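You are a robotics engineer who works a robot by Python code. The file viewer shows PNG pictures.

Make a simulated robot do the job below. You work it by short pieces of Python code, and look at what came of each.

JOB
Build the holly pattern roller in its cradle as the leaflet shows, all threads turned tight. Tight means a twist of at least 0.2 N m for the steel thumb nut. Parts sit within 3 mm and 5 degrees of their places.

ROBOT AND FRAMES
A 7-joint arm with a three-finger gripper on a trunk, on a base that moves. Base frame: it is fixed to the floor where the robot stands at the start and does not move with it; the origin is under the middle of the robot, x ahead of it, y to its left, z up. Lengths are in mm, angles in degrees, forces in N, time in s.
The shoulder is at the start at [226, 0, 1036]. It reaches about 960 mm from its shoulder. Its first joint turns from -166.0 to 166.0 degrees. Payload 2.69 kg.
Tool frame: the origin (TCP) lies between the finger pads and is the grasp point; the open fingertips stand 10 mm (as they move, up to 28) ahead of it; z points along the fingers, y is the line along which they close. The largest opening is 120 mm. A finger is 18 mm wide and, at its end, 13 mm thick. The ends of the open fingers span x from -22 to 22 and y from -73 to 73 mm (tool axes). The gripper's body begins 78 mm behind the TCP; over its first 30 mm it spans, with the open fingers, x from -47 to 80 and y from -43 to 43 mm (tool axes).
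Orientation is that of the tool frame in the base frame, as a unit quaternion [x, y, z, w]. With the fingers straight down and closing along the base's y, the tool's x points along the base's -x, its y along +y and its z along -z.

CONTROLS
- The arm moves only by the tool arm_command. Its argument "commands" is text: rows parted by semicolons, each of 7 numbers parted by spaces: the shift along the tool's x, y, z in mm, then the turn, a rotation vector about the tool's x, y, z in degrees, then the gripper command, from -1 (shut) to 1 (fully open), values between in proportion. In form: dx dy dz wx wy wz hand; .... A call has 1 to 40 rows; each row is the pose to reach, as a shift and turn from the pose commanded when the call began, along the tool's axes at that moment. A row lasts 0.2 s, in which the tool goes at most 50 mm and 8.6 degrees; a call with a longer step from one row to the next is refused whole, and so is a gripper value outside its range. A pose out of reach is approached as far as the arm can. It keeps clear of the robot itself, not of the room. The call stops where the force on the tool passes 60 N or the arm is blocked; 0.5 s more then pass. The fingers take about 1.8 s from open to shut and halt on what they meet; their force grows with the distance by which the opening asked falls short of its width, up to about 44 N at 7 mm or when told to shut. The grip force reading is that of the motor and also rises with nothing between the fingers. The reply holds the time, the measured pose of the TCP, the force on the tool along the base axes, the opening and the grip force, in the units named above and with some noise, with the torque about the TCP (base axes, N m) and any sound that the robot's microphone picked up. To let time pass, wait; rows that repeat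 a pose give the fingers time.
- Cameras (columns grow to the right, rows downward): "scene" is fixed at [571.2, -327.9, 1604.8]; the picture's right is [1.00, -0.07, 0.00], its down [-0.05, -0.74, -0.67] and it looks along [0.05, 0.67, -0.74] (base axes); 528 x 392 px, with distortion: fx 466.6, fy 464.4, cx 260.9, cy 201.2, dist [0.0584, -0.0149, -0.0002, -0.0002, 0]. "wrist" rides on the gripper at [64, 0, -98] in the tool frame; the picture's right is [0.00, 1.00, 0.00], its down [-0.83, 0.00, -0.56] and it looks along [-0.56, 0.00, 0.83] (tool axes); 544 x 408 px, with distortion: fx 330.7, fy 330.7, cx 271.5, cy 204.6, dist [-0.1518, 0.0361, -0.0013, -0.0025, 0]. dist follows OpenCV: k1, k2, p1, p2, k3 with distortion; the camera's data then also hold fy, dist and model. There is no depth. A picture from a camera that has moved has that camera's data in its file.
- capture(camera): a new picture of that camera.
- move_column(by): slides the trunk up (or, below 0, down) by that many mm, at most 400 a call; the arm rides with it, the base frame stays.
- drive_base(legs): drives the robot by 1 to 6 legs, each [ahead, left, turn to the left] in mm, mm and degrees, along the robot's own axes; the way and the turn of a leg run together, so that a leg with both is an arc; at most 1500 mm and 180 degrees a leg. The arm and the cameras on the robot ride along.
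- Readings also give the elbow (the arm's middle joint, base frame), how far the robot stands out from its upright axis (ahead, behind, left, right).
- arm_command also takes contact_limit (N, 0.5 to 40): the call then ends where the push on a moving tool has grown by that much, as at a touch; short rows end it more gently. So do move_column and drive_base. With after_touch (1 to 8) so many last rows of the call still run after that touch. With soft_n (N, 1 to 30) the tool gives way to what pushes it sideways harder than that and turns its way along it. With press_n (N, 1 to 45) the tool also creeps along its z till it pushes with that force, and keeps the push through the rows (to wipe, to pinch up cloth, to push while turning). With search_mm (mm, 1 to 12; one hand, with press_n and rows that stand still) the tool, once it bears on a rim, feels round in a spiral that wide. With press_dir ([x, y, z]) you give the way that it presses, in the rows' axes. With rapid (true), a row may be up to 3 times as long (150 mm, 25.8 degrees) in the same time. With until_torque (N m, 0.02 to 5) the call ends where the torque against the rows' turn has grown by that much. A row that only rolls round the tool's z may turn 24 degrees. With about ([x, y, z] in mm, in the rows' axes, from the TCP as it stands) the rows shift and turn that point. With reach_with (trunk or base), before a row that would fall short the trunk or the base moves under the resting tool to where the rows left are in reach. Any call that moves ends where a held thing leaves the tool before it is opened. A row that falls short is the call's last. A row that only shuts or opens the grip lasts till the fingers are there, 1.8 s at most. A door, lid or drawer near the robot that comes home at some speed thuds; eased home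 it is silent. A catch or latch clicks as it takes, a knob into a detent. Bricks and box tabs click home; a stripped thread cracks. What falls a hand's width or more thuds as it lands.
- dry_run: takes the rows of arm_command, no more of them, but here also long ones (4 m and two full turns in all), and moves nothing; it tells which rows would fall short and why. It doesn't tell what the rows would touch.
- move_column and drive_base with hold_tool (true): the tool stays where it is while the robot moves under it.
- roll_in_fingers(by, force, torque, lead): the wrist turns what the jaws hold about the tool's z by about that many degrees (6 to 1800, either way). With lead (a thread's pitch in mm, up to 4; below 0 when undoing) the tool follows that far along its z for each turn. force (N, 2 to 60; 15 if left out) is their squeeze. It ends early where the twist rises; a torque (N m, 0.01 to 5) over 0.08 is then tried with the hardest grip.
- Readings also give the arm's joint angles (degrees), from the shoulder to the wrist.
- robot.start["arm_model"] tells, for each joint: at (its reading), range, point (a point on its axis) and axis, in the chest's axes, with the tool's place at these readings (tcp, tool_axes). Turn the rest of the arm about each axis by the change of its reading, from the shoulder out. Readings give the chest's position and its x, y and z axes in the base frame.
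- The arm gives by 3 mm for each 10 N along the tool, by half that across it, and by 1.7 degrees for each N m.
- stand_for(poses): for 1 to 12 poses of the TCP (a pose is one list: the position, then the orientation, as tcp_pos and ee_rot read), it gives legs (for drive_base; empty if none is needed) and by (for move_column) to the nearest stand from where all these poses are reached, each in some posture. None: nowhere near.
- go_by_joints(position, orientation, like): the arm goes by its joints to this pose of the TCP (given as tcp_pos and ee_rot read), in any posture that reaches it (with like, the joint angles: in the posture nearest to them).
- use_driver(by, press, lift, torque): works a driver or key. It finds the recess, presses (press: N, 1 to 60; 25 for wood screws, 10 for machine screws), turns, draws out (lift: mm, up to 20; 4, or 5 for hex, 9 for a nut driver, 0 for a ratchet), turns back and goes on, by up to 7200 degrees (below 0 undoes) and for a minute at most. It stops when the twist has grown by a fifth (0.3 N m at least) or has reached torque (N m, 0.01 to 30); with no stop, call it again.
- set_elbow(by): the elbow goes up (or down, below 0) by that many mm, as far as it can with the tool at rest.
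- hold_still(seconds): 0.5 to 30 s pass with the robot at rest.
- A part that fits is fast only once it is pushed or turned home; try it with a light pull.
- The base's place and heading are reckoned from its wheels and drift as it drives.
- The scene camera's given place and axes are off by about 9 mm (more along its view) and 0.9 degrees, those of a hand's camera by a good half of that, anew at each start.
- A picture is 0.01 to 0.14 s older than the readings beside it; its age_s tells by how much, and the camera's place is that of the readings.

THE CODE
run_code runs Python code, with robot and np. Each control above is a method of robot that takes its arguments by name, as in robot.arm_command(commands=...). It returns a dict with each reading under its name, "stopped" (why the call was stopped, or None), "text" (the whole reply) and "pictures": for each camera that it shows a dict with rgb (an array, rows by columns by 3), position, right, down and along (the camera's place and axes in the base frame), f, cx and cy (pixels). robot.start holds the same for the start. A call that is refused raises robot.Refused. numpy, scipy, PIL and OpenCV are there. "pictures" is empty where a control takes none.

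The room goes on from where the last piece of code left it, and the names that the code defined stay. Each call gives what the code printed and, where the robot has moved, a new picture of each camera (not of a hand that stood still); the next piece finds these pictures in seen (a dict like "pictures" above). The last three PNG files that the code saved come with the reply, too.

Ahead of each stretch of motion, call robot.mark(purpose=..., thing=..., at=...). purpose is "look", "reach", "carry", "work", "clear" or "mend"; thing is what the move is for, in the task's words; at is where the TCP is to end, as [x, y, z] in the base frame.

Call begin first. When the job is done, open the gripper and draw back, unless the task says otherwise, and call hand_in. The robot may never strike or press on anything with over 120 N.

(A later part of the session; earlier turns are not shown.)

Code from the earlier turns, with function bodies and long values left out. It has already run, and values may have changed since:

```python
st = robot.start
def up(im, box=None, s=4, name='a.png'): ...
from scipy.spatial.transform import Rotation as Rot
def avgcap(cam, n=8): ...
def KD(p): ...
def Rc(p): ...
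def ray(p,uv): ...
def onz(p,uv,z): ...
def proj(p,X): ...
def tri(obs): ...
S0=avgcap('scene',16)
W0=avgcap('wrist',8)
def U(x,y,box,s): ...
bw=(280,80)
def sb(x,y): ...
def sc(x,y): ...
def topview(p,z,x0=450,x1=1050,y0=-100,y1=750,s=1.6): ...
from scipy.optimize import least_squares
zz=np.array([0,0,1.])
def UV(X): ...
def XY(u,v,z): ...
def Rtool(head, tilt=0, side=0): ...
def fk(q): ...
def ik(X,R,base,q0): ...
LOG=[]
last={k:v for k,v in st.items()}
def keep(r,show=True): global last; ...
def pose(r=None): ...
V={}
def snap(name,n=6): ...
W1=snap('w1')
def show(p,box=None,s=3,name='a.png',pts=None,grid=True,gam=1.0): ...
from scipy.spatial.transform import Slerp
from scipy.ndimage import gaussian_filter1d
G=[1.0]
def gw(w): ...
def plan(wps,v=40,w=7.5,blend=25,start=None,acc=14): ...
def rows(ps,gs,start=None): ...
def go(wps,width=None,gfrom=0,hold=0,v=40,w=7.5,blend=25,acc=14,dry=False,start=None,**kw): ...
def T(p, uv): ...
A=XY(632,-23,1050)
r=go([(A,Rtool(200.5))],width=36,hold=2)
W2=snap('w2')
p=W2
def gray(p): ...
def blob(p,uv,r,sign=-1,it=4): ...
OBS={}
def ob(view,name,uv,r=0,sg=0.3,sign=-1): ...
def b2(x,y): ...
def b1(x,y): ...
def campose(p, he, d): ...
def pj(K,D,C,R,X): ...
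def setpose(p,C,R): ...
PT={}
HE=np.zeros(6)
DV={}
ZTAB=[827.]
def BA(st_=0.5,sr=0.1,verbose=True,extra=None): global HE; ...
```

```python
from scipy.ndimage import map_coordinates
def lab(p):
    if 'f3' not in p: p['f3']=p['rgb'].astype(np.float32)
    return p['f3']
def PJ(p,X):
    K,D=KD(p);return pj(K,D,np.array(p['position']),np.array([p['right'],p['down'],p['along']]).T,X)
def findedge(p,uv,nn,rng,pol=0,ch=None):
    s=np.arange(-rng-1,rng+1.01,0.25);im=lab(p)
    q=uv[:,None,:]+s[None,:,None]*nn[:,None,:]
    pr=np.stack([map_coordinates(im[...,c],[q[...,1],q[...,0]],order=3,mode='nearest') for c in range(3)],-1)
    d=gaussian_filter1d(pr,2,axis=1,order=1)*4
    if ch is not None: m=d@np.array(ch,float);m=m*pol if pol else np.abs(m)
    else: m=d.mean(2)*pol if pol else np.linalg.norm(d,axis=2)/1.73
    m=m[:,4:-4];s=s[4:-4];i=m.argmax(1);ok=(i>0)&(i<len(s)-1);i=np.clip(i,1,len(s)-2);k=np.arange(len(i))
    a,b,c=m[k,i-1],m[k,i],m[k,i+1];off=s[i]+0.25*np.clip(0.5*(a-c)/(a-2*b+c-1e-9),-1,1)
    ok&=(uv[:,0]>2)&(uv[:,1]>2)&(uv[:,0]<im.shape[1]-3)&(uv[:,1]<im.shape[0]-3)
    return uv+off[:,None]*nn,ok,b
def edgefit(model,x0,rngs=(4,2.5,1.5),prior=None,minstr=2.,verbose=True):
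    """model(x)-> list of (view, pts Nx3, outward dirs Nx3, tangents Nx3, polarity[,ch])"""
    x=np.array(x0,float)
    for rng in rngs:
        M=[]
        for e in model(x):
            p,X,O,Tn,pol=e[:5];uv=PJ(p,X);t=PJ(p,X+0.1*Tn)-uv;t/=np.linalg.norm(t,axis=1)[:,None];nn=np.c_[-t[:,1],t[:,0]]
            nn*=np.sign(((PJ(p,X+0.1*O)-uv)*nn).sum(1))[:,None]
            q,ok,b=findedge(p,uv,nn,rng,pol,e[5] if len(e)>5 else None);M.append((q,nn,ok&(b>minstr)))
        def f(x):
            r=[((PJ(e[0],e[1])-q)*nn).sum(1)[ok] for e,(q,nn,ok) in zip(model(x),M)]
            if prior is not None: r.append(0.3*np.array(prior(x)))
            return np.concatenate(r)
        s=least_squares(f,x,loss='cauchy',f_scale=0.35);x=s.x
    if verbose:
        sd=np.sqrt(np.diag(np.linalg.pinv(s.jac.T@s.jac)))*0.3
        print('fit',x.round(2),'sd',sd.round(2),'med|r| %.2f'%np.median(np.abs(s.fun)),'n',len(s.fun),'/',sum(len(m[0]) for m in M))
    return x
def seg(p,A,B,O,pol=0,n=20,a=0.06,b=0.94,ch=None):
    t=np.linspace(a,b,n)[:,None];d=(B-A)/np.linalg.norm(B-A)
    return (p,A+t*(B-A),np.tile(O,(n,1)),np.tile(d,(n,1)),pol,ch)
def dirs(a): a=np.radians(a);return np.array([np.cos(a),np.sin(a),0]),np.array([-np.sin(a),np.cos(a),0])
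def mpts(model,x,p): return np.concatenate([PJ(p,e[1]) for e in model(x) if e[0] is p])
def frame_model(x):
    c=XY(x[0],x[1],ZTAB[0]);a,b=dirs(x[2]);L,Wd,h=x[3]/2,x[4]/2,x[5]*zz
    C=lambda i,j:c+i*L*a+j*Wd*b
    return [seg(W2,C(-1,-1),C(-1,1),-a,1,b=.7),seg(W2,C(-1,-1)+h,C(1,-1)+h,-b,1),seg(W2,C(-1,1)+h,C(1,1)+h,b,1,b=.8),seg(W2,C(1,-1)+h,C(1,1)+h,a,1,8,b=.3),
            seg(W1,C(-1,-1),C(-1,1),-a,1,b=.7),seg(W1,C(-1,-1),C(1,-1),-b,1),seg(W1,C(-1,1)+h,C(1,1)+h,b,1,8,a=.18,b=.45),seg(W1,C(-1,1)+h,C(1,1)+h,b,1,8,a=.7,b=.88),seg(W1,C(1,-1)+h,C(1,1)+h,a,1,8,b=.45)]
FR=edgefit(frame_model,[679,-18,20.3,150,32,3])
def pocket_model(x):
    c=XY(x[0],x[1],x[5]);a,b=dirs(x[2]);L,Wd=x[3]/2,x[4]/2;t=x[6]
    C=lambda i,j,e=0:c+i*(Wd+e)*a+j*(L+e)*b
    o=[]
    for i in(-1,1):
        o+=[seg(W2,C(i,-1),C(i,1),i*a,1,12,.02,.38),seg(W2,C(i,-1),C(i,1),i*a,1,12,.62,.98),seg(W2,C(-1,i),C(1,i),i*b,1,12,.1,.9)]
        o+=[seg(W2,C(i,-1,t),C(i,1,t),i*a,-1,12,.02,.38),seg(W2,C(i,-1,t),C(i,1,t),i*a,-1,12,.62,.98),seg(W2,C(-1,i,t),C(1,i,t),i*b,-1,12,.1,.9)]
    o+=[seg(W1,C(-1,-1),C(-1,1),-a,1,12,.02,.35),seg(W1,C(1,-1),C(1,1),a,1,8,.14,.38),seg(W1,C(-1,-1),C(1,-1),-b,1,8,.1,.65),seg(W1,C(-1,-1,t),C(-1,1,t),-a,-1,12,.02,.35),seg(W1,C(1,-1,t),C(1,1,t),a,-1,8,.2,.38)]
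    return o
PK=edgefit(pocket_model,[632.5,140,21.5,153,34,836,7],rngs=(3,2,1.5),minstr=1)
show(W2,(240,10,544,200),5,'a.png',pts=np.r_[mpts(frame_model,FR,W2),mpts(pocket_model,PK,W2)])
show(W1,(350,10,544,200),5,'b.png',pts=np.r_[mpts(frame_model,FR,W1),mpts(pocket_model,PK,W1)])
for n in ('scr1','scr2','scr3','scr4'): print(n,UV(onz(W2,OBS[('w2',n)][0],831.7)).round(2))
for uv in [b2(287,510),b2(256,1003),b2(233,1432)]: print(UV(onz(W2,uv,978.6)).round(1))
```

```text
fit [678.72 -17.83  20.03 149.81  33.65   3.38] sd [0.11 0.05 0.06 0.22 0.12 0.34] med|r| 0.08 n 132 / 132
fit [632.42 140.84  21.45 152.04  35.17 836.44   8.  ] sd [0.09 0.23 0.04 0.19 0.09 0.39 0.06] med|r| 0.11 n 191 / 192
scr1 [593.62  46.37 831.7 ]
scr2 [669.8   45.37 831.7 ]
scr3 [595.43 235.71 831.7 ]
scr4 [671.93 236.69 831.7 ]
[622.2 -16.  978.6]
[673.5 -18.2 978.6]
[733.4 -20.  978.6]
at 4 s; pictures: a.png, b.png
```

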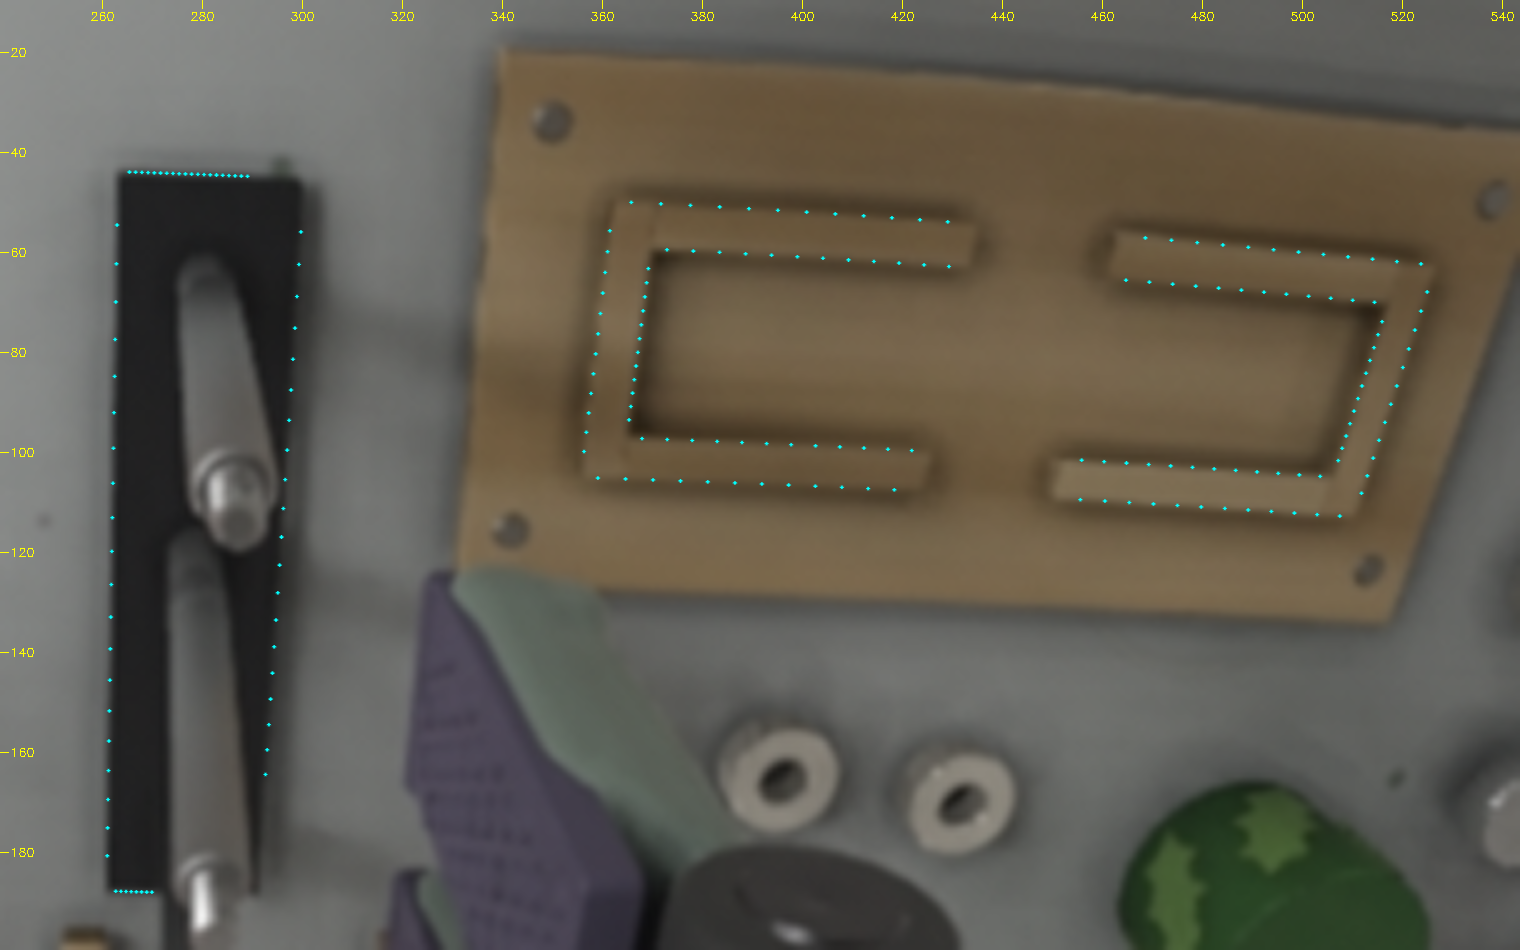

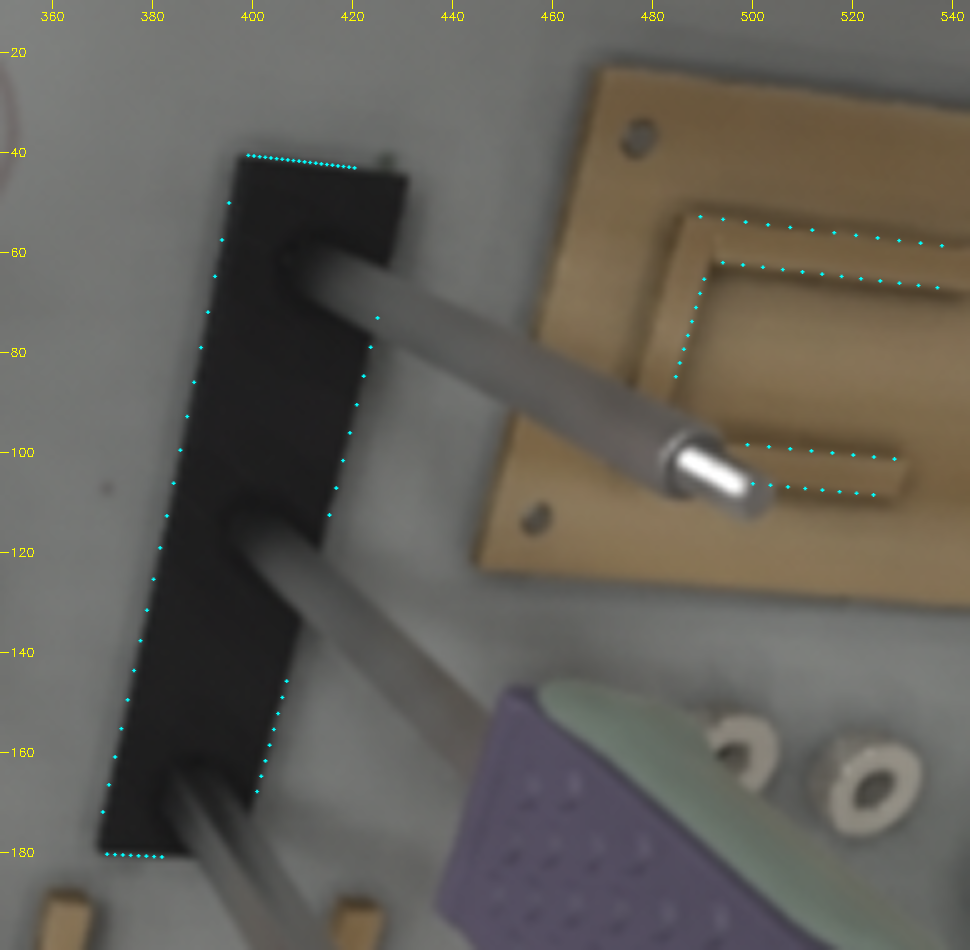

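```python
show(W2,(180,110,400,310),6.5,'a.png',gam=0.6);show(W1,(400,130,544,350),6,'b.png',gam=0.6);show(W1,(0,160,140,320),6,'c.png',gam=0.6)
```

```text
at 4 s; pictures: a.png, b.png, c.png
```

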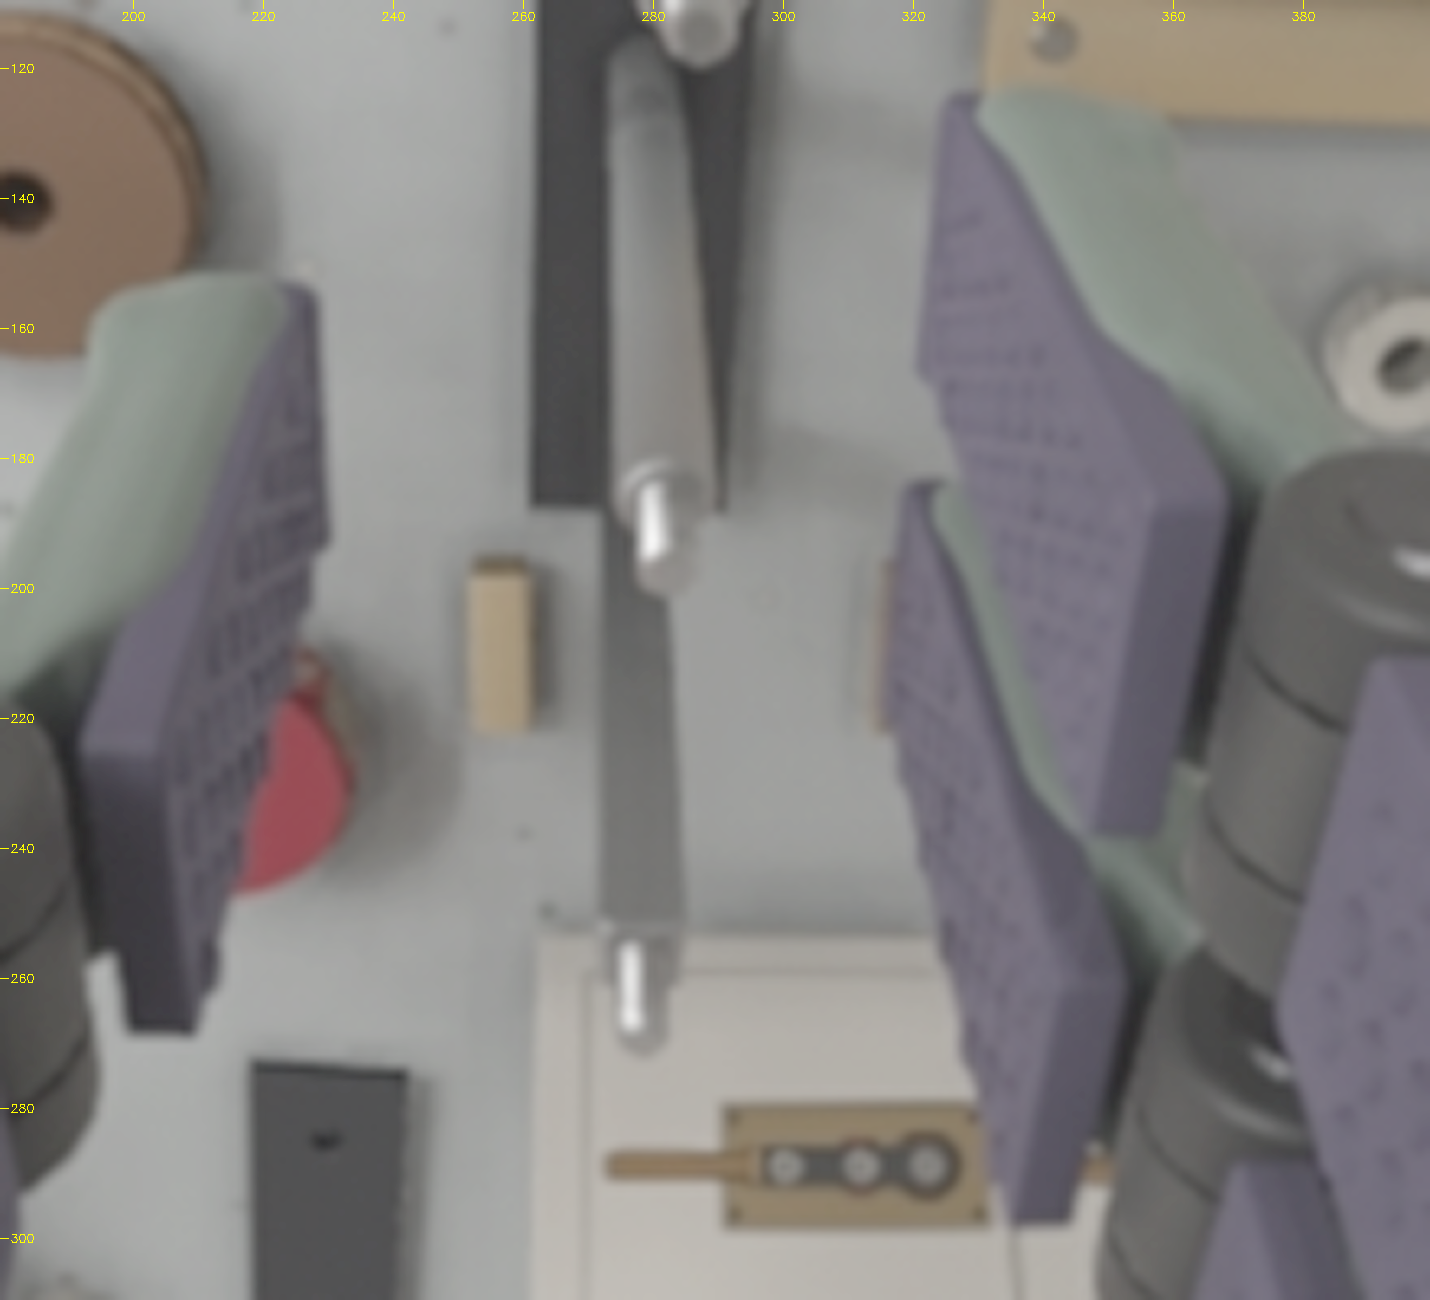

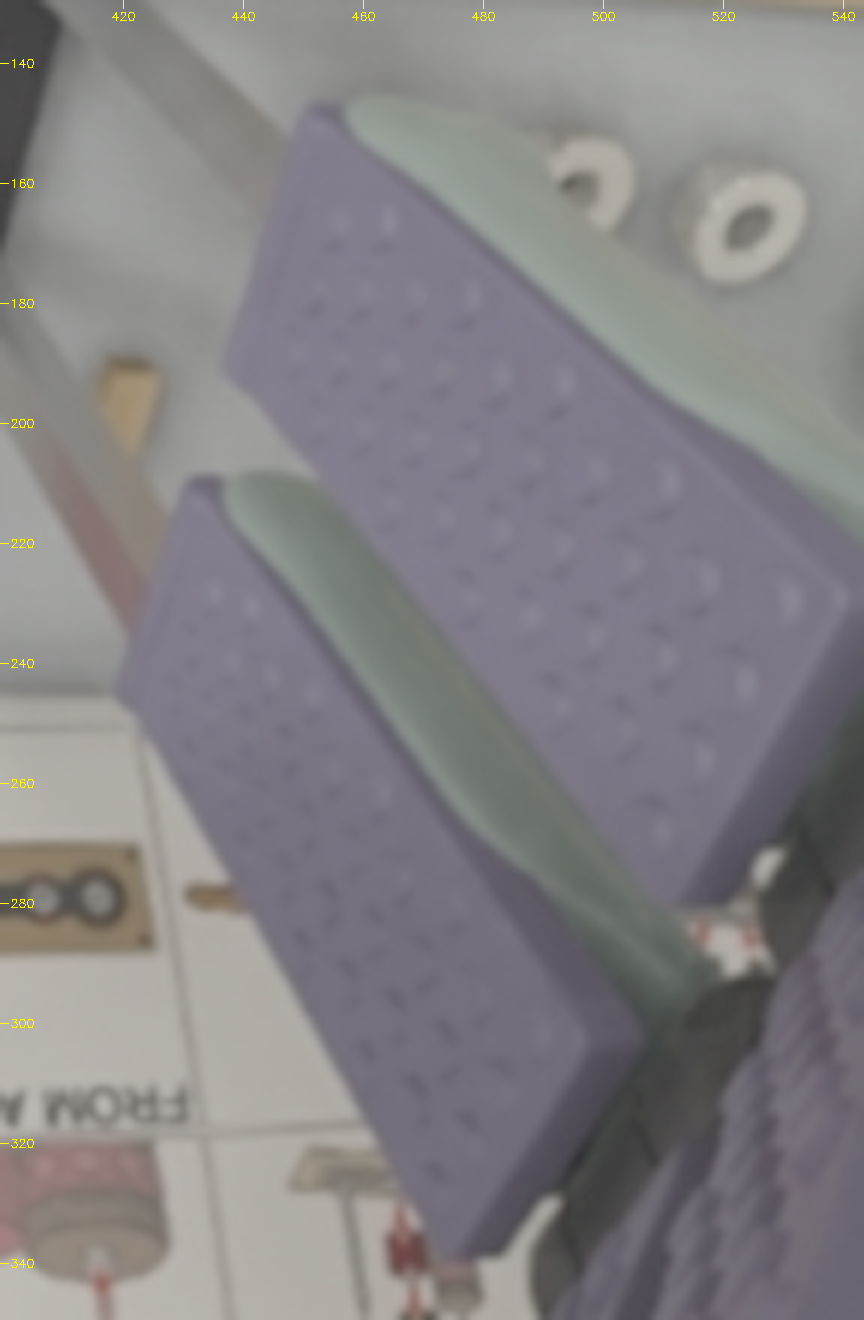

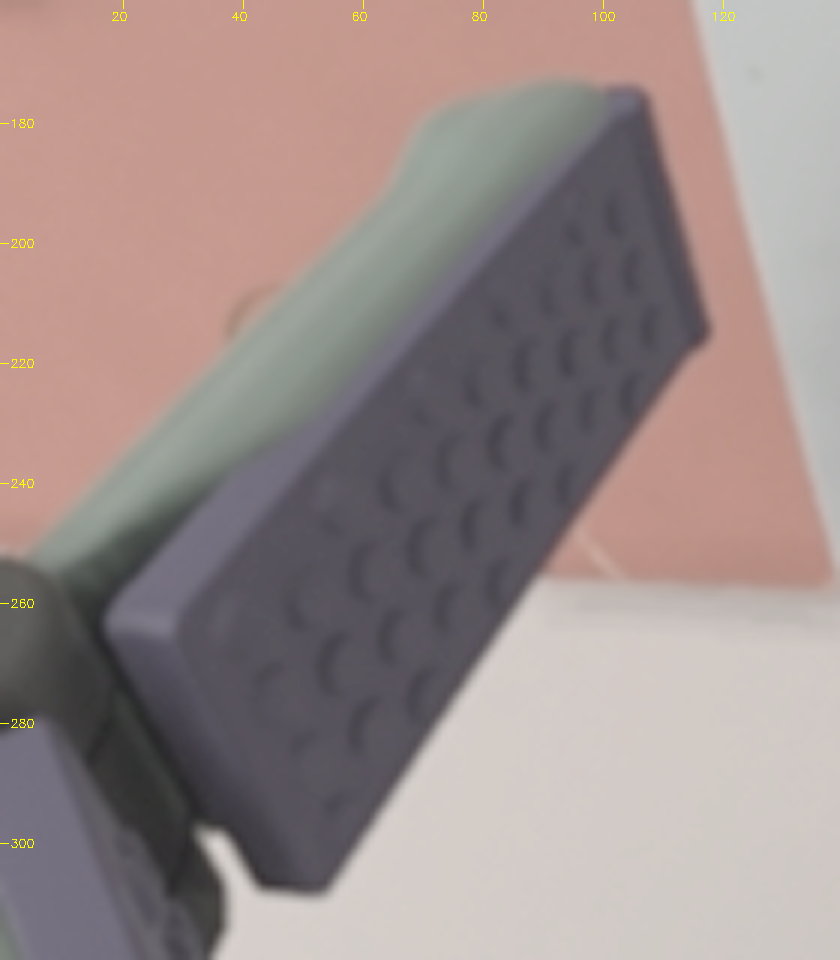

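```python
def a2(x,y): return U(x,y,(180,110),6.5)
def a1(x,y): return U(x,y,(400,130),6)
def a1t(x,y): return U(x,y,(0,160),6)
# (opening idx, x sign*kind, side, tip/rear)
FO=[(0,'o',1,0,a2(945,95)),(0,'i',1,0,a2(915,372)),(0,'o',1,1,a2(1155,510)),(0,'i',1,1,a2(1093,833)),(0,'-i',1,0,a2(903,482)),(0,'-i',1,1,a2(1073,985)),(0,'-o',1,1,a2(1012,1222)),
(0,'t',-1,0,a2(319,288)),(0,'-t',-1,0,a2(330,545)),(0,'t',-1,1,a2(160,752)),(0,'-t',-1,1,a2(195,1035)),
(1,'o',1,0,a1(308,103)),(1,'i',1,0,a1(222,368)),(1,'o',1,1,a1(842,598)),(1,'i',1,1,a1(668,910)),(1,'-i',1,0,a1(188,478)),(1,'-o',1,0,a1(115,695)),(1,'-i',1,1,a1(585,1040)),(1,'-o',1,1,a1(455,1262)),
(1,'t',-1,0,a1t(645,88)),(1,'-t',-1,0,a1t(711,332)),(1,'t',-1,1,a1t(175,635)),(1,'-t',-1,1,a1t(325,895))]
RG=Rot.from_matrix([p['R'].T@p['R0'] for p in (W0,W1,W2)]).mean().as_matrix()
tG=np.mean([p['R'].T@(p['C0']-p['X']) for p in (W0,W1,W2)],0)
print(tG,RG.round(4),tG+RG@HE[:3],(RG@Rot.from_rotvec(np.radians(HE[3:])).as_matrix()).round(4))
K_,D_=KD(W2)
def ff(x,pr=True):
    C=np.array([x[0],x[1],-98.]);R=RG@Rot.from_rotvec(np.radians(x[2:5])).as_matrix();res=[]
    for k,kind,sd,rear,uv in FO:
        xs={'o':x[5]+x[6],'i':x[5]-x[6],'t':x[6]}[kind.strip('-')]*(-1 if kind[0]=='-' else 1)
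        y=sd*x[7+k*4+rear];z=x[9+k*4+rear]
        res.append((pj(K_,D_,C,R,np.array([xs,y,z]))-uv)/0.6)
    return np.r_[np.concatenate(res),(x[2:5]-HE[3:])/(0.25 if pr else 5),(x[5]+x[6]-22)/0.2]
for pr in (True,False):
    s=least_squares(ff,[64,0,0,0,0,13,9,18,18,20,-20,60,60,5,-40],args=(pr,));print(s.x.round(2),s.cost);print(np.sqrt(np.diag(np.linalg.inv(s.jac.T@s.jac))).round(2))
print(s.fun.round(1))
```

```text
[ 64.44222812  -0.86108353 -99.4405193 ] [[ 0.0048 -0.8318 -0.555 ]
 [ 1.      0.0039  0.0027]
 [-0.0001 -0.555   0.8319]] [  63.30466777   -2.38722844 -100.69585257] [[ 0.0183 -0.8362 -0.5481]
 [ 0.9998  0.0152  0.0101]
 [-0.0001 -0.5481  0.8364]]
[ 65.13  -2.9    0.3    0.55  -0.59  13.18   8.82  18.74  20.82  23.41 -23.42  61.55  63.23   5.33 -41.98] 29.11666287214414
[0.65 0.25 0.18 0.11 0.05 0.13 0.09 0.23 0.22 1.38 0.8  0.64 0.63 1.13 0.6 ]
[ 65.27  -2.92   0.14   0.56  -0.59  13.18   8.82  18.67  20.79  22.81 -23.7   61.4   63.2    4.89 -42.19] 28.494202043283945
[0.67 0.28 0.25 0.12 0.05 0.13 0.09 0.24 0.22 1.51 0.85 0.66 0.63 1.22 0.63]
[-0.1  1.2  0.5 -1.3  0.5 -2.2  0.1  1.5  0.2  1.3 -2.1 -1.   0.6  1.2  0.1  1.2  0.7 -2.1 -0.6 -0.9 -0.2  1.2 -0.5  1.8  0.9 -0.5  1.5  0.5 -0.3  0.  -0.1  0.6  0.4 -2.3  0.7 -0.4 -2.5 -1.1  0.3
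  1.5  0.3 -0.4 -0.2 -1.3 -0.   1.7 -0.1  0.   0.  -0. ]
at 4 s; pictures: none, as the robot has not moved
```

```python
SAMP=[(p['X'],p['R'],p['C0'],p['R0']) for p in (W0,W1,W2)]
def upd_mount():
    global RG,tG
    RG=Rot.from_matrix([R.T@R0 for X,R,C,R0 in SAMP]).mean().as_matrix()
    tG=np.mean([RG@R0.T@(C-X) for X,R,C,R0 in SAMP],0)
def toolof(C0,R0):
    R=R0@RG.T;return C0-R@tG,R
CUR=[W2['C0'],W2['R0']]
def pose(r=None):
    if r is not None: return np.array(r['tcp_pos'],float),Rot.from_quat(r['ee_rot']).as_matrix()
    return toolof(*CUR)
def head(R): return np.degrees(np.arctan2(R[1,1],R[0,1])+np.pi/2)%360
def keep(r,show=True):
    global last
    last=r;LOG.append({k:v for k,v in r.items() if k!='pictures'})
    p=r.get('pictures',{}).get('wrist') or robot.capture(camera='wrist')['pictures']['wrist']
    CUR[:]=[np.array(p['position'],float),Rc(p)]
    SAMP.append((*pose(r),*CUR));upd_mount()
    if show:
        X,R=pose()
        print('t',r['time'],'stop',r['stopped'],'| uvz',UV(X).round(2),'(raw',UV(r['tcp_pos']).round(1),') head %.2f'%head(R),'zuv',UV(R[:,2]).round(4),'F',UV(r.get('mean force',r['wrist_force'])).round(1),'T',UV(r['ft_torque']).round(2),'w',r['grip_width'],r['grasp_force'])
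        print('   q',r.get('joint angles'),'elbow',UV(r['elbow']).round(0),'trunk',r['trunk travel left (down, up)'],{k:v for k,v in r.items() if k not in st and k not in('pictures','mean force')})
    return r
def snap(name,n=6):
    p=avgcap('wrist',n);p['C0']=np.array(p['position'],float);p['R0']=Rc(p);p['X'],p['R']=toolof(p['C0'],p['R0']);p['w']=last['grip_width'];V[name]=p
    setpose(p,*campose(p,HE,np.zeros(6)))
    return p
upd_mount()
def he_extra(he,pts):
    t=tG+RG@he[:3]
    r=[(t[0]-65.2)/0.9,(t[1]+2.9)/0.4,(he[4]-0.56)/0.15,(he[5]+0.59)/0.1]
    r+=[(pts[n][2]-pts['scr1'][2])/0.1 for n in('scr2','scr3','scr4') if n in pts]
    return np.array(r)
BA(extra=he_extra)
FR=edgefit(frame_model,FR+[0,0,0,0,0,0]);PK=edgefit(pocket_model,PK,rngs=(3,2,1.5),minstr=1)
a,b=dirs(FR[2]);rod2=XY(FR[0],FR[1],0)-5.2*a
print(UV(rod2),UV(PT['tip1']))
Rg=Rtool(180+FR[2],25);Gp=rod2+zz*(ZTAB[0]+111);Xg=Gp-3*Rg[:,2];Xp=Xg-62*Rg[:,2]
print(UV(Xg),UV(Xp))
go([(Xp,Rg),(Xg,Rg)],dry=True)
Rp=Rtool(90+PK[2],25);Xq=XY(PK[0],PK[1]+5.2,Xg[2]+5)
go([(Xp,Rg),(Xg,Rg),(Xg+zz*40,Rg),(Xq+zz*40,Rp),(Xq,Rp)],dry=True);
```

```text
HE [-2.03  0.35 -1.71  0.55  0.5  -0.61] sd [0.4  2.21 3.17 0.2  0.11 0.09 4.55] ZT 827.72 cost 9.0 78
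s0 [-6.56  0.   -9.83  0.61  0.22 -0.74] rms 0.20 []
w0 [-3.32 -3.27 -0.02 -0.02  0.   -0.28] rms 0.05 []
w1 [-0.11 -0.05 -0.11 -0.03  0.03  0.03] rms 0.07 []
w2 [ 0.16  0.08  0.14  0.   -0.02  0.01] rms 0.06 []
fit [676.25 -18.    20.02 149.41  33.54   3.69] sd [0.11 0.06 0.06 0.22 0.12 0.34] med|r| 0.07 n 132 / 132
fit [630.06 140.27  21.44 151.76  35.09 837.66   7.98] sd [0.08 0.22 0.04 0.18 0.09 0.39 0.06] med|r| 0.11 n 191 / 192
[671.05677263 -17.82434722   0.        ] [620.05363267 -16.3440542  979.27776082]
[669.78967316 -17.78058999 941.44304989] [643.60295083 -16.87627388 997.63413268]
7 would fall short: row 5, 6, 7 (row 5: joint 4 at its end (1 is at the shoulder); short by 15.0 mm and 2.0 degrees; the last pose is in reach with the trunk moved by -50.0 mm; with reach_with the robot looks for a place from which the rows are in reach)
21 would fall short: row 5, 6 (row 5: joint 4 at its end (1 is at the shoulder); short by 18.0 mm and 2.0 degrees; another posture of the arm reaches the last pose; with reach_with the robot looks for a place from which the rows are in reach)
at 4 s; pictures: scene, wrist
```

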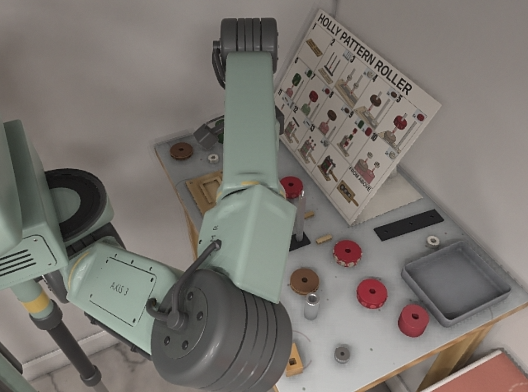

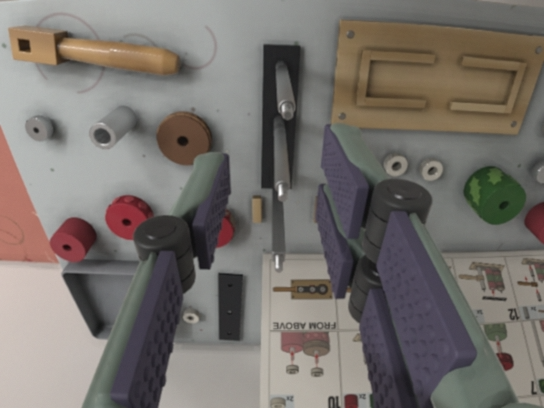

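```python
for tl in (-25,-22):
    Rg=Rtool(180+FR[2],tl);Gp=rod2+zz*(ZTAB[0]+111);Xg=Gp-3*Rg[:,2];Xp=Xg-50*Rg[:,2]
    Rp=Rtool(90+PK[2],tl);Xq=XY(PK[0],PK[1]+5.2,Xg[2]+5)
    go([(Xp,Rg),(Xg,Rg),(Xg+zz*40,Rg),(Xq+zz*40,Rp),(Xq,Rp)],dry=True)
    base=(122.3,14.5,21.85);q=np.array(last['joint angles'])
    for X,R in [(Xp,Rg),(Xg,Rg),(Xg+zz*40,Rg),(Xq+zz*40,Rp),(Xq,Rp)]:
        q,e,pts=ik(X,R,base,q);print(q.round(0),round(e,1),UV(pts[3]).round(0))
```

```text
21 every row is in reach
[  56.  108.  -78.  108.  -47.  108. -118.] 0.0 [ 562. -296. 1154.]
[  58.  105.  -81.  115.  -50.  104. -117.] 0.0 [ 555. -310. 1134.]
[  58.  108.  -77.  113.  -46.  107. -116.] 0.0 [ 551. -305. 1153.]
[ 66. 124. -69. 135. -43.  55. -21.] 0.0 [ 493. -286. 1247.]
[ 64. 124. -76. 139. -48.  50. -20.] 0.0 [ 503. -282. 1244.]
20 every row is in reach
[  58.  109.  -77.  111.  -48.  106. -118.] 0.0 [ 553. -300. 1160.]
[  60.  106.  -80.  117.  -52.  102. -117.] 0.0 [ 548. -313. 1140.]
[  60.  109.  -76.  115.  -48.  105. -117.] 0.0 [ 544. -308. 1159.]
[ 63. 124. -69. 134. -45.  59. -18.] 0.0 [ 503. -279. 1247.]
[ 62. 124. -75. 138. -50.  53. -17.] 0.0 [ 512. -276. 1244.]
at 4 s; pictures: scene, wrist
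```

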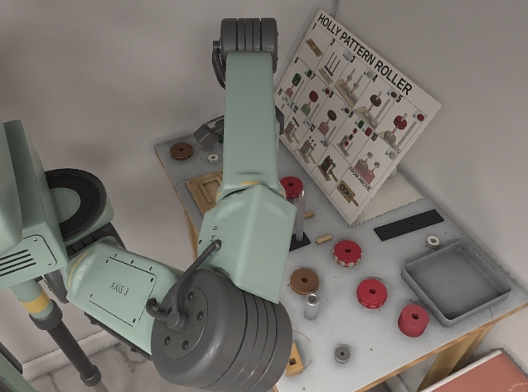

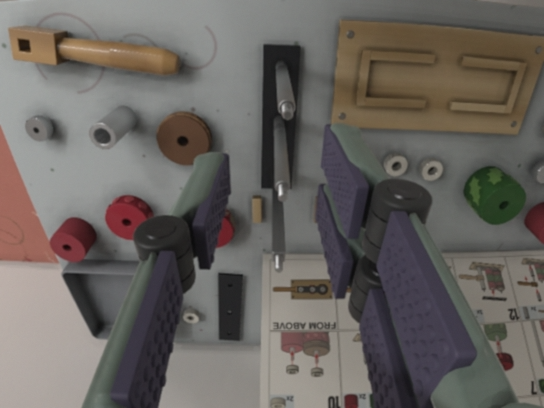

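```python
Rg=Rtool(180+FR[2],-25);Xg=Gp-3*Rg[:,2];Xp=Xg-50*Rg[:,2]
robot.mark(purpose='reach',thing='frame with three rods',at=Xg.tolist())
r=go([(Xp,Rg)],width=30)
print(UV(Xp),UV(Rg[:,2]))
W3=snap('w3')
def predict(p):
    return {n:PJ(p,PT[n]) for n in PT}
show(W3,None,2.5,'a.png',pts=list(predict(W3).values()))
```

```text
t 5.2 stop None | uvz [694.74 -18.9  986.61] (raw [694.8 -18.  986.6] ) head 200.11 zuv [-0.4189  0.0194 -0.9078] F [-0.  -0.5  0.1] T [ 0.02 -0.01  0.  ] w 30.4 0.0
   q [57.0, 111.6, -80.1, 108.5, -45.2, 105.4, -121.4] elbow [ 552. -291. 1175.] trunk [-613.0, 0.0] {"joints allow a turn about the tool's z of": [300.0, -60.0]}
[693.44219656 -18.59739164 986.75843924] [-0.42236649  0.01458574 -0.90630779]
at 5 s; pictures: scene, wrist, a.png
```

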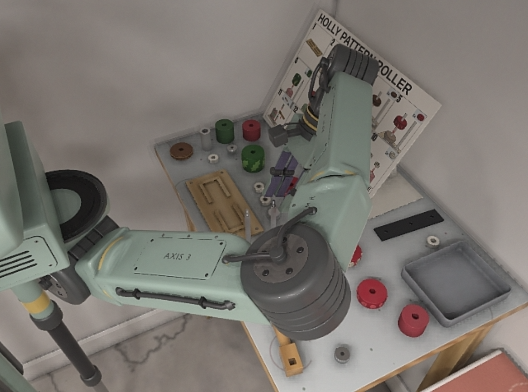

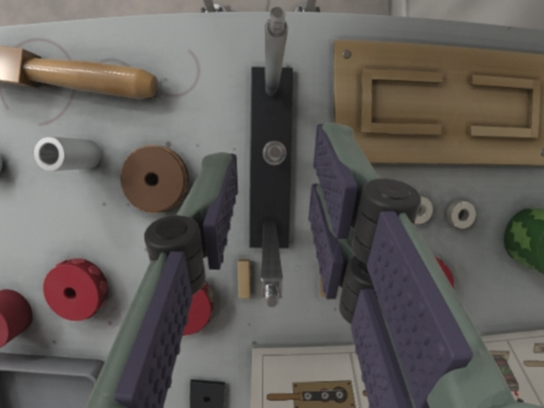

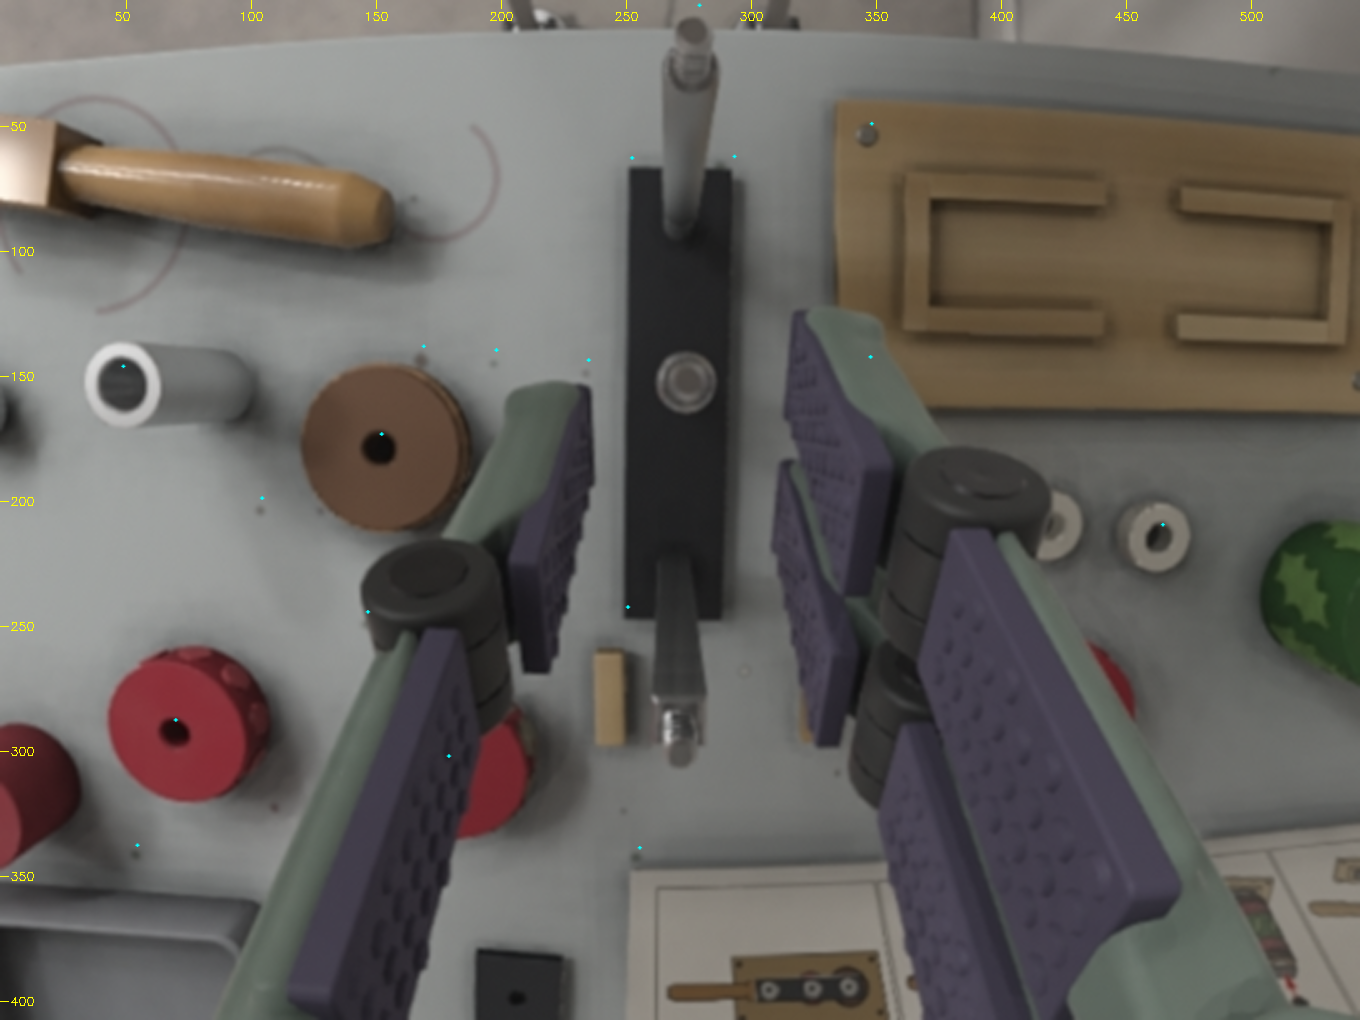

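```python
for n,a,r_ in [('sp3',(167.8,143.3),3),('sp4',(103.5,203.3),2.5),('sp6',(197,144.5),2.2),('sp7',(233.6,148.3),2.2),('sp8',(53.8,341),2.2),('sp9',(253.6,341.8),2.2),('brown2',(151,178.5),8.5),('redA',(69.5,292),7.5),('sleeve2',(48.5,153),11.5),('scr1',(346,53),5.5)]:
    ob('w3',n,a,r_)
ob('w3','tip1',(276.3,12.5),0,.6);ob('w3','tip2',(274.2,152),0,.4);ob('w3','tip3',(271.2,300),0,.6)
ob('w2','tip2',b2(256,1003),0,.6);ob('w2','tip3',b2(233,1432),0,.6)
BA(extra=he_extra)
print(tG,tG+RG@HE[:3])
for n in PT: print(n,UV(PT[n]).round(1))
show(W3,(240,0,310,320),4.5,'a.png',pts=list(predict(W3).values()),gam=.7)
```

```text
moved w3 scr1 [1.28646099 1.23653058] 21.931728931961274
HE [-1.76 -3.83  5.46  0.53  0.46 -0.59] sd [0.4  1.24 1.63 0.17 0.1  0.09 1.78] ZT 819.44 cost 16.8 102
s0 [ -5.94   0.81 -15.95   0.5    0.24  -0.81] rms 0.25 [('sleeve2', [0.1, 1.2])]
w0 [-3.42 -3.31  0.05 -0.02 -0.01 -0.33] rms 0.06 []
w1 [ 0.12 -0.23  0.16 -0.05  0.01  0.01] rms 0.08 []
w2 [ 0.45  0.04  0.19 -0.01 -0.04 -0.01] rms 0.10 []
w3 [-0.52  0.22 -0.32  0.03  0.04 -0.  ] rms 0.11 []
[ 64.43619285  -1.13975421 -99.44835355] [ 64.58427071  -2.90056613 -92.77761204]
sp1 [ 589.7 -286.2  819.4]
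sp2 [ 726.6 -280.5  819.4]
sp3 [ 662.  -103.7  819.4]
sp4 [ 712.1 -164.6  819.4]
sp5 [ 753.1 -129.4  819.4]
sp6 [664.1 -79.1 819.4]
sp7 [668.  -48.4 819.4]
sp8 [ 848.4 -234.5  819.4]
sp9 [845.4 -36.2 819.4]
nut3 [ 672.4 -269.9  835.5]
brown2 [ 690.5 -115.1  832.8]
redA [ 786.9 -195.7  838.8]
redplain2 [ 815.5 -275.4  853. ]
sleeve2 [ 667.6 -175.9  873.5]
hhole [ 589.3 -247.   842.8]
scr1 [592.2  45.9 824.6]
scr2 [668.4  44.8 824.6]
white2 [726.5 152.1 827.2]
scr3 [594.3 234.9 824.6]
scr4 [670.6 235.5 824.6]
redstar [798.5 -98.3 839.5]
fc1 [602.2 -32.5 819.9]
fc2 [603.    0.8 823. ]
fc3 [752.  -37.5 821.8]
tip1 [620.8 -16.6 971.3]
tip2 [673.  -18.4 969.6]
tip3 [733.4 -20.6 969.4]
at 5 s; pictures: a.png
```

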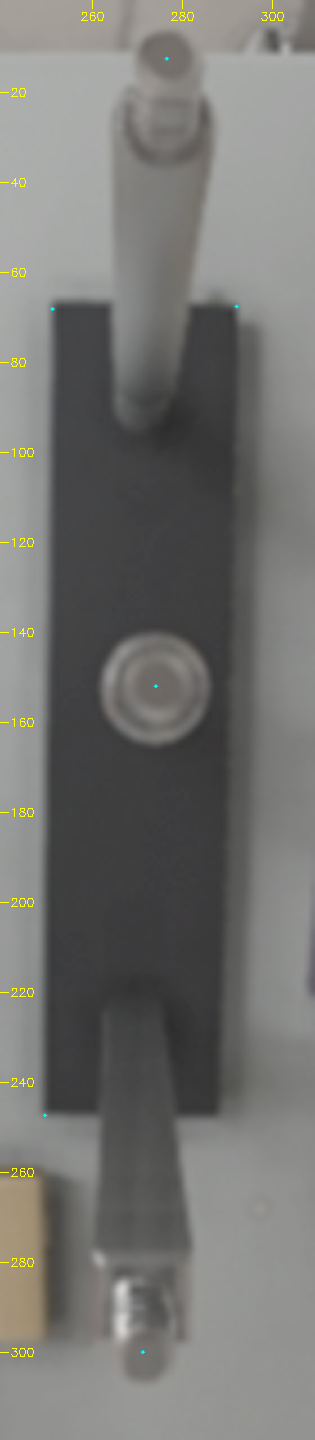

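```python
ob('w3','scr1',(347.3,54.2),5.5)
BA(0.08,0.02,extra=he_extra);print(tG+RG@HE[:3])
def he_extra(he,pts):
    t=tG+RG@he[:3]
    r=[(t[0]-65.2)/0.9,(t[1]+2.9)/0.4,(t[2]+93.5)/1.5,(he[4]-0.56)/0.15,(he[5]+0.59)/0.1]
    r+=[(pts[n][2]-pts['scr1'][2])/0.1 for n in('scr2','scr3','scr4') if n in pts]
    return np.array(r)
BA(extra=he_extra);print(tG+RG@HE[:3])
fm0=frame_model;pm0=pocket_model
def frame_model(x):
    c=XY(x[0],x[1],ZTAB[0]);a,b=dirs(x[2]);L,Wd,h=x[3]/2,x[4]/2,x[5]*zz
    C=lambda i,j:c+i*L*a+j*Wd*b+h
    return fm0(x)+[seg(W3,C(-1,-1),C(1,-1),-b,1),seg(W3,C(-1,1),C(1,1),b,1),seg(W3,C(-1,-1),C(-1,1),-a,1,8,b=.27),seg(W3,C(1,-1),C(1,1),a,1,6,b=.22),seg(W3,C(1,-1),C(1,1),a,1,6,a=.8)]
def pocket_model(x):
    c=XY(x[0],x[1],x[5]);a,b=dirs(x[2]);L,Wd=x[3]/2,x[4]/2;t=x[6]
    C=lambda i,j,e=0:c+i*(Wd+e)*a+j*(L+e)*b
    o=pm0(x)
    for i in(-1,1):
        o+=[seg(W3,C(i,-1),C(i,1),i*a,1,12,.02,.38),seg(W3,C(i,-1),C(i,1),i*a,1,12,.62,.98),seg(W3,C(-1,i),C(1,i),i*b,1,12,.1,.9)]
        o+=[seg(W3,C(i,-1,t),C(i,1,t),i*a,-1,12,.02,.38),seg(W3,C(i,-1,t),C(i,1,t),i*a,-1,12,.62,.98),seg(W3,C(-1,i,t),C(1,i,t),i*b,-1,12,.1,.9)]
    return o
FR=edgefit(frame_model,[677.2,-18.2,20,149.5,33.6,3.5]);PK=edgefit(pocket_model,[631,140,21.45,152,35,829,8],rngs=(3,2,1.5),minstr=1)
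for n in ('tip1','tip2','tip3','scr1'): print(n,UV(PT[n]).round(2))
```

```text
HE [-1.74 -4.77  8.26  0.39  0.45 -0.78] sd [0.4  0.67 0.65 0.14 0.07 0.07 0.72] ZT 818.25 cost 28.8 102
s0 [ -5.02   3.89 -19.39   0.41   0.13  -0.67] rms 0.25 [('sleeve2', [0.1, 1.2])]
w0 [-2.64 -1.8   0.08 -0.   -0.02 -0.36] rms 0.06 []
w1 [-0.05 -0.03  0.01 -0.01  0.02  0.  ] rms 0.09 []
w2 [ 0.1  -0.06  0.02 -0.02 -0.03 -0.01] rms 0.17 []
w3 [-0.05  0.09 -0.02  0.02  0.01 -0.  ] rms 0.17 []
[ 63.80664371  -2.88412638 -89.92893435]
HE [-1.76 -3.59  5.09  0.53  0.46 -0.59] sd [0.4  0.93 1.07 0.17 0.1  0.09 1.59] ZT 819.68 cost 16.8 103
s0 [ -5.95   0.51 -15.27   0.51   0.24  -0.81] rms 0.25 [('sleeve2', [0.1, 1.2])]
w0 [-3.47 -3.45  0.05 -0.02 -0.02 -0.33] rms 0.06 []
w1 [ 0.15 -0.25  0.15 -0.05  0.01  0.01] rms 0.08 []
w2 [ 0.47  0.06  0.19 -0.01 -0.04 -0.01] rms 0.10 []
w3 [-0.57  0.22 -0.31  0.03  0.05 -0.  ] rms 0.12 []
[ 64.58530135  -2.90082363 -93.22074936]
fit [677.38 -18.25  19.92 149.77  33.64   3.71] sd [0.07 0.03 0.04 0.13 0.08 0.25] med|r| 0.10 n 192 / 192
fit [631.27 140.4   21.37 151.98  35.2  829.31   8.01] sd [0.02 0.08 0.03 0.1  0.06 0.12 0.04] med|r| 0.12 n 335 / 336
tip1 [620.9  -16.57 971.62]
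tip2 [673.12 -18.42 969.89]
tip3 [733.6  -20.54 969.68]
scr1 [592.3   46.   824.85]
at 5 s; pictures: none, as the robot has not moved
```

```python
Gp=XY(673.05,-18.25,ZTAB[0]+111);Rg=Rtool(180+FR[2],-25);Xg=Gp-3*Rg[:,2]-DV['w3'][:3]
robot.mark(purpose='reach',thing='frame with three rods',at=Xg.tolist())
r=go([(Xg,Rg)],width=24,v=25,acc=10)
print(UV(Xg))
W4=snap('w4');show(W4,None,2.5,'a.png',pts=list(predict(W4).values()))
X,R=pose();print('rod in tool',R.T@(Gp-X-DV['w3'][:3]))
```

```text
t 6.4 stop None | uvz [674.47 -18.14 934.11] (raw [673.8 -18.  934.8] ) head 199.67 zuv [-0.4224  0.016  -0.9063] F [0.2 0.7 0.1] T [ 0.    0.   -0.01] w 24.4 0.0
   q [58.8, 108.5, -84.2, 115.5, -49.2, 100.0, -119.3] elbow [ 550. -306. 1156.] trunk [-613.0, 0.0] {"joints allow a turn about the tool's z of": [300.0, -60.0]}
[674.76672735 -18.71410834 933.70879115]
rod in tool [-0.45943922 -0.56015643  3.2338624 ]
at 6 s; pictures: scene, wrist, a.png
```

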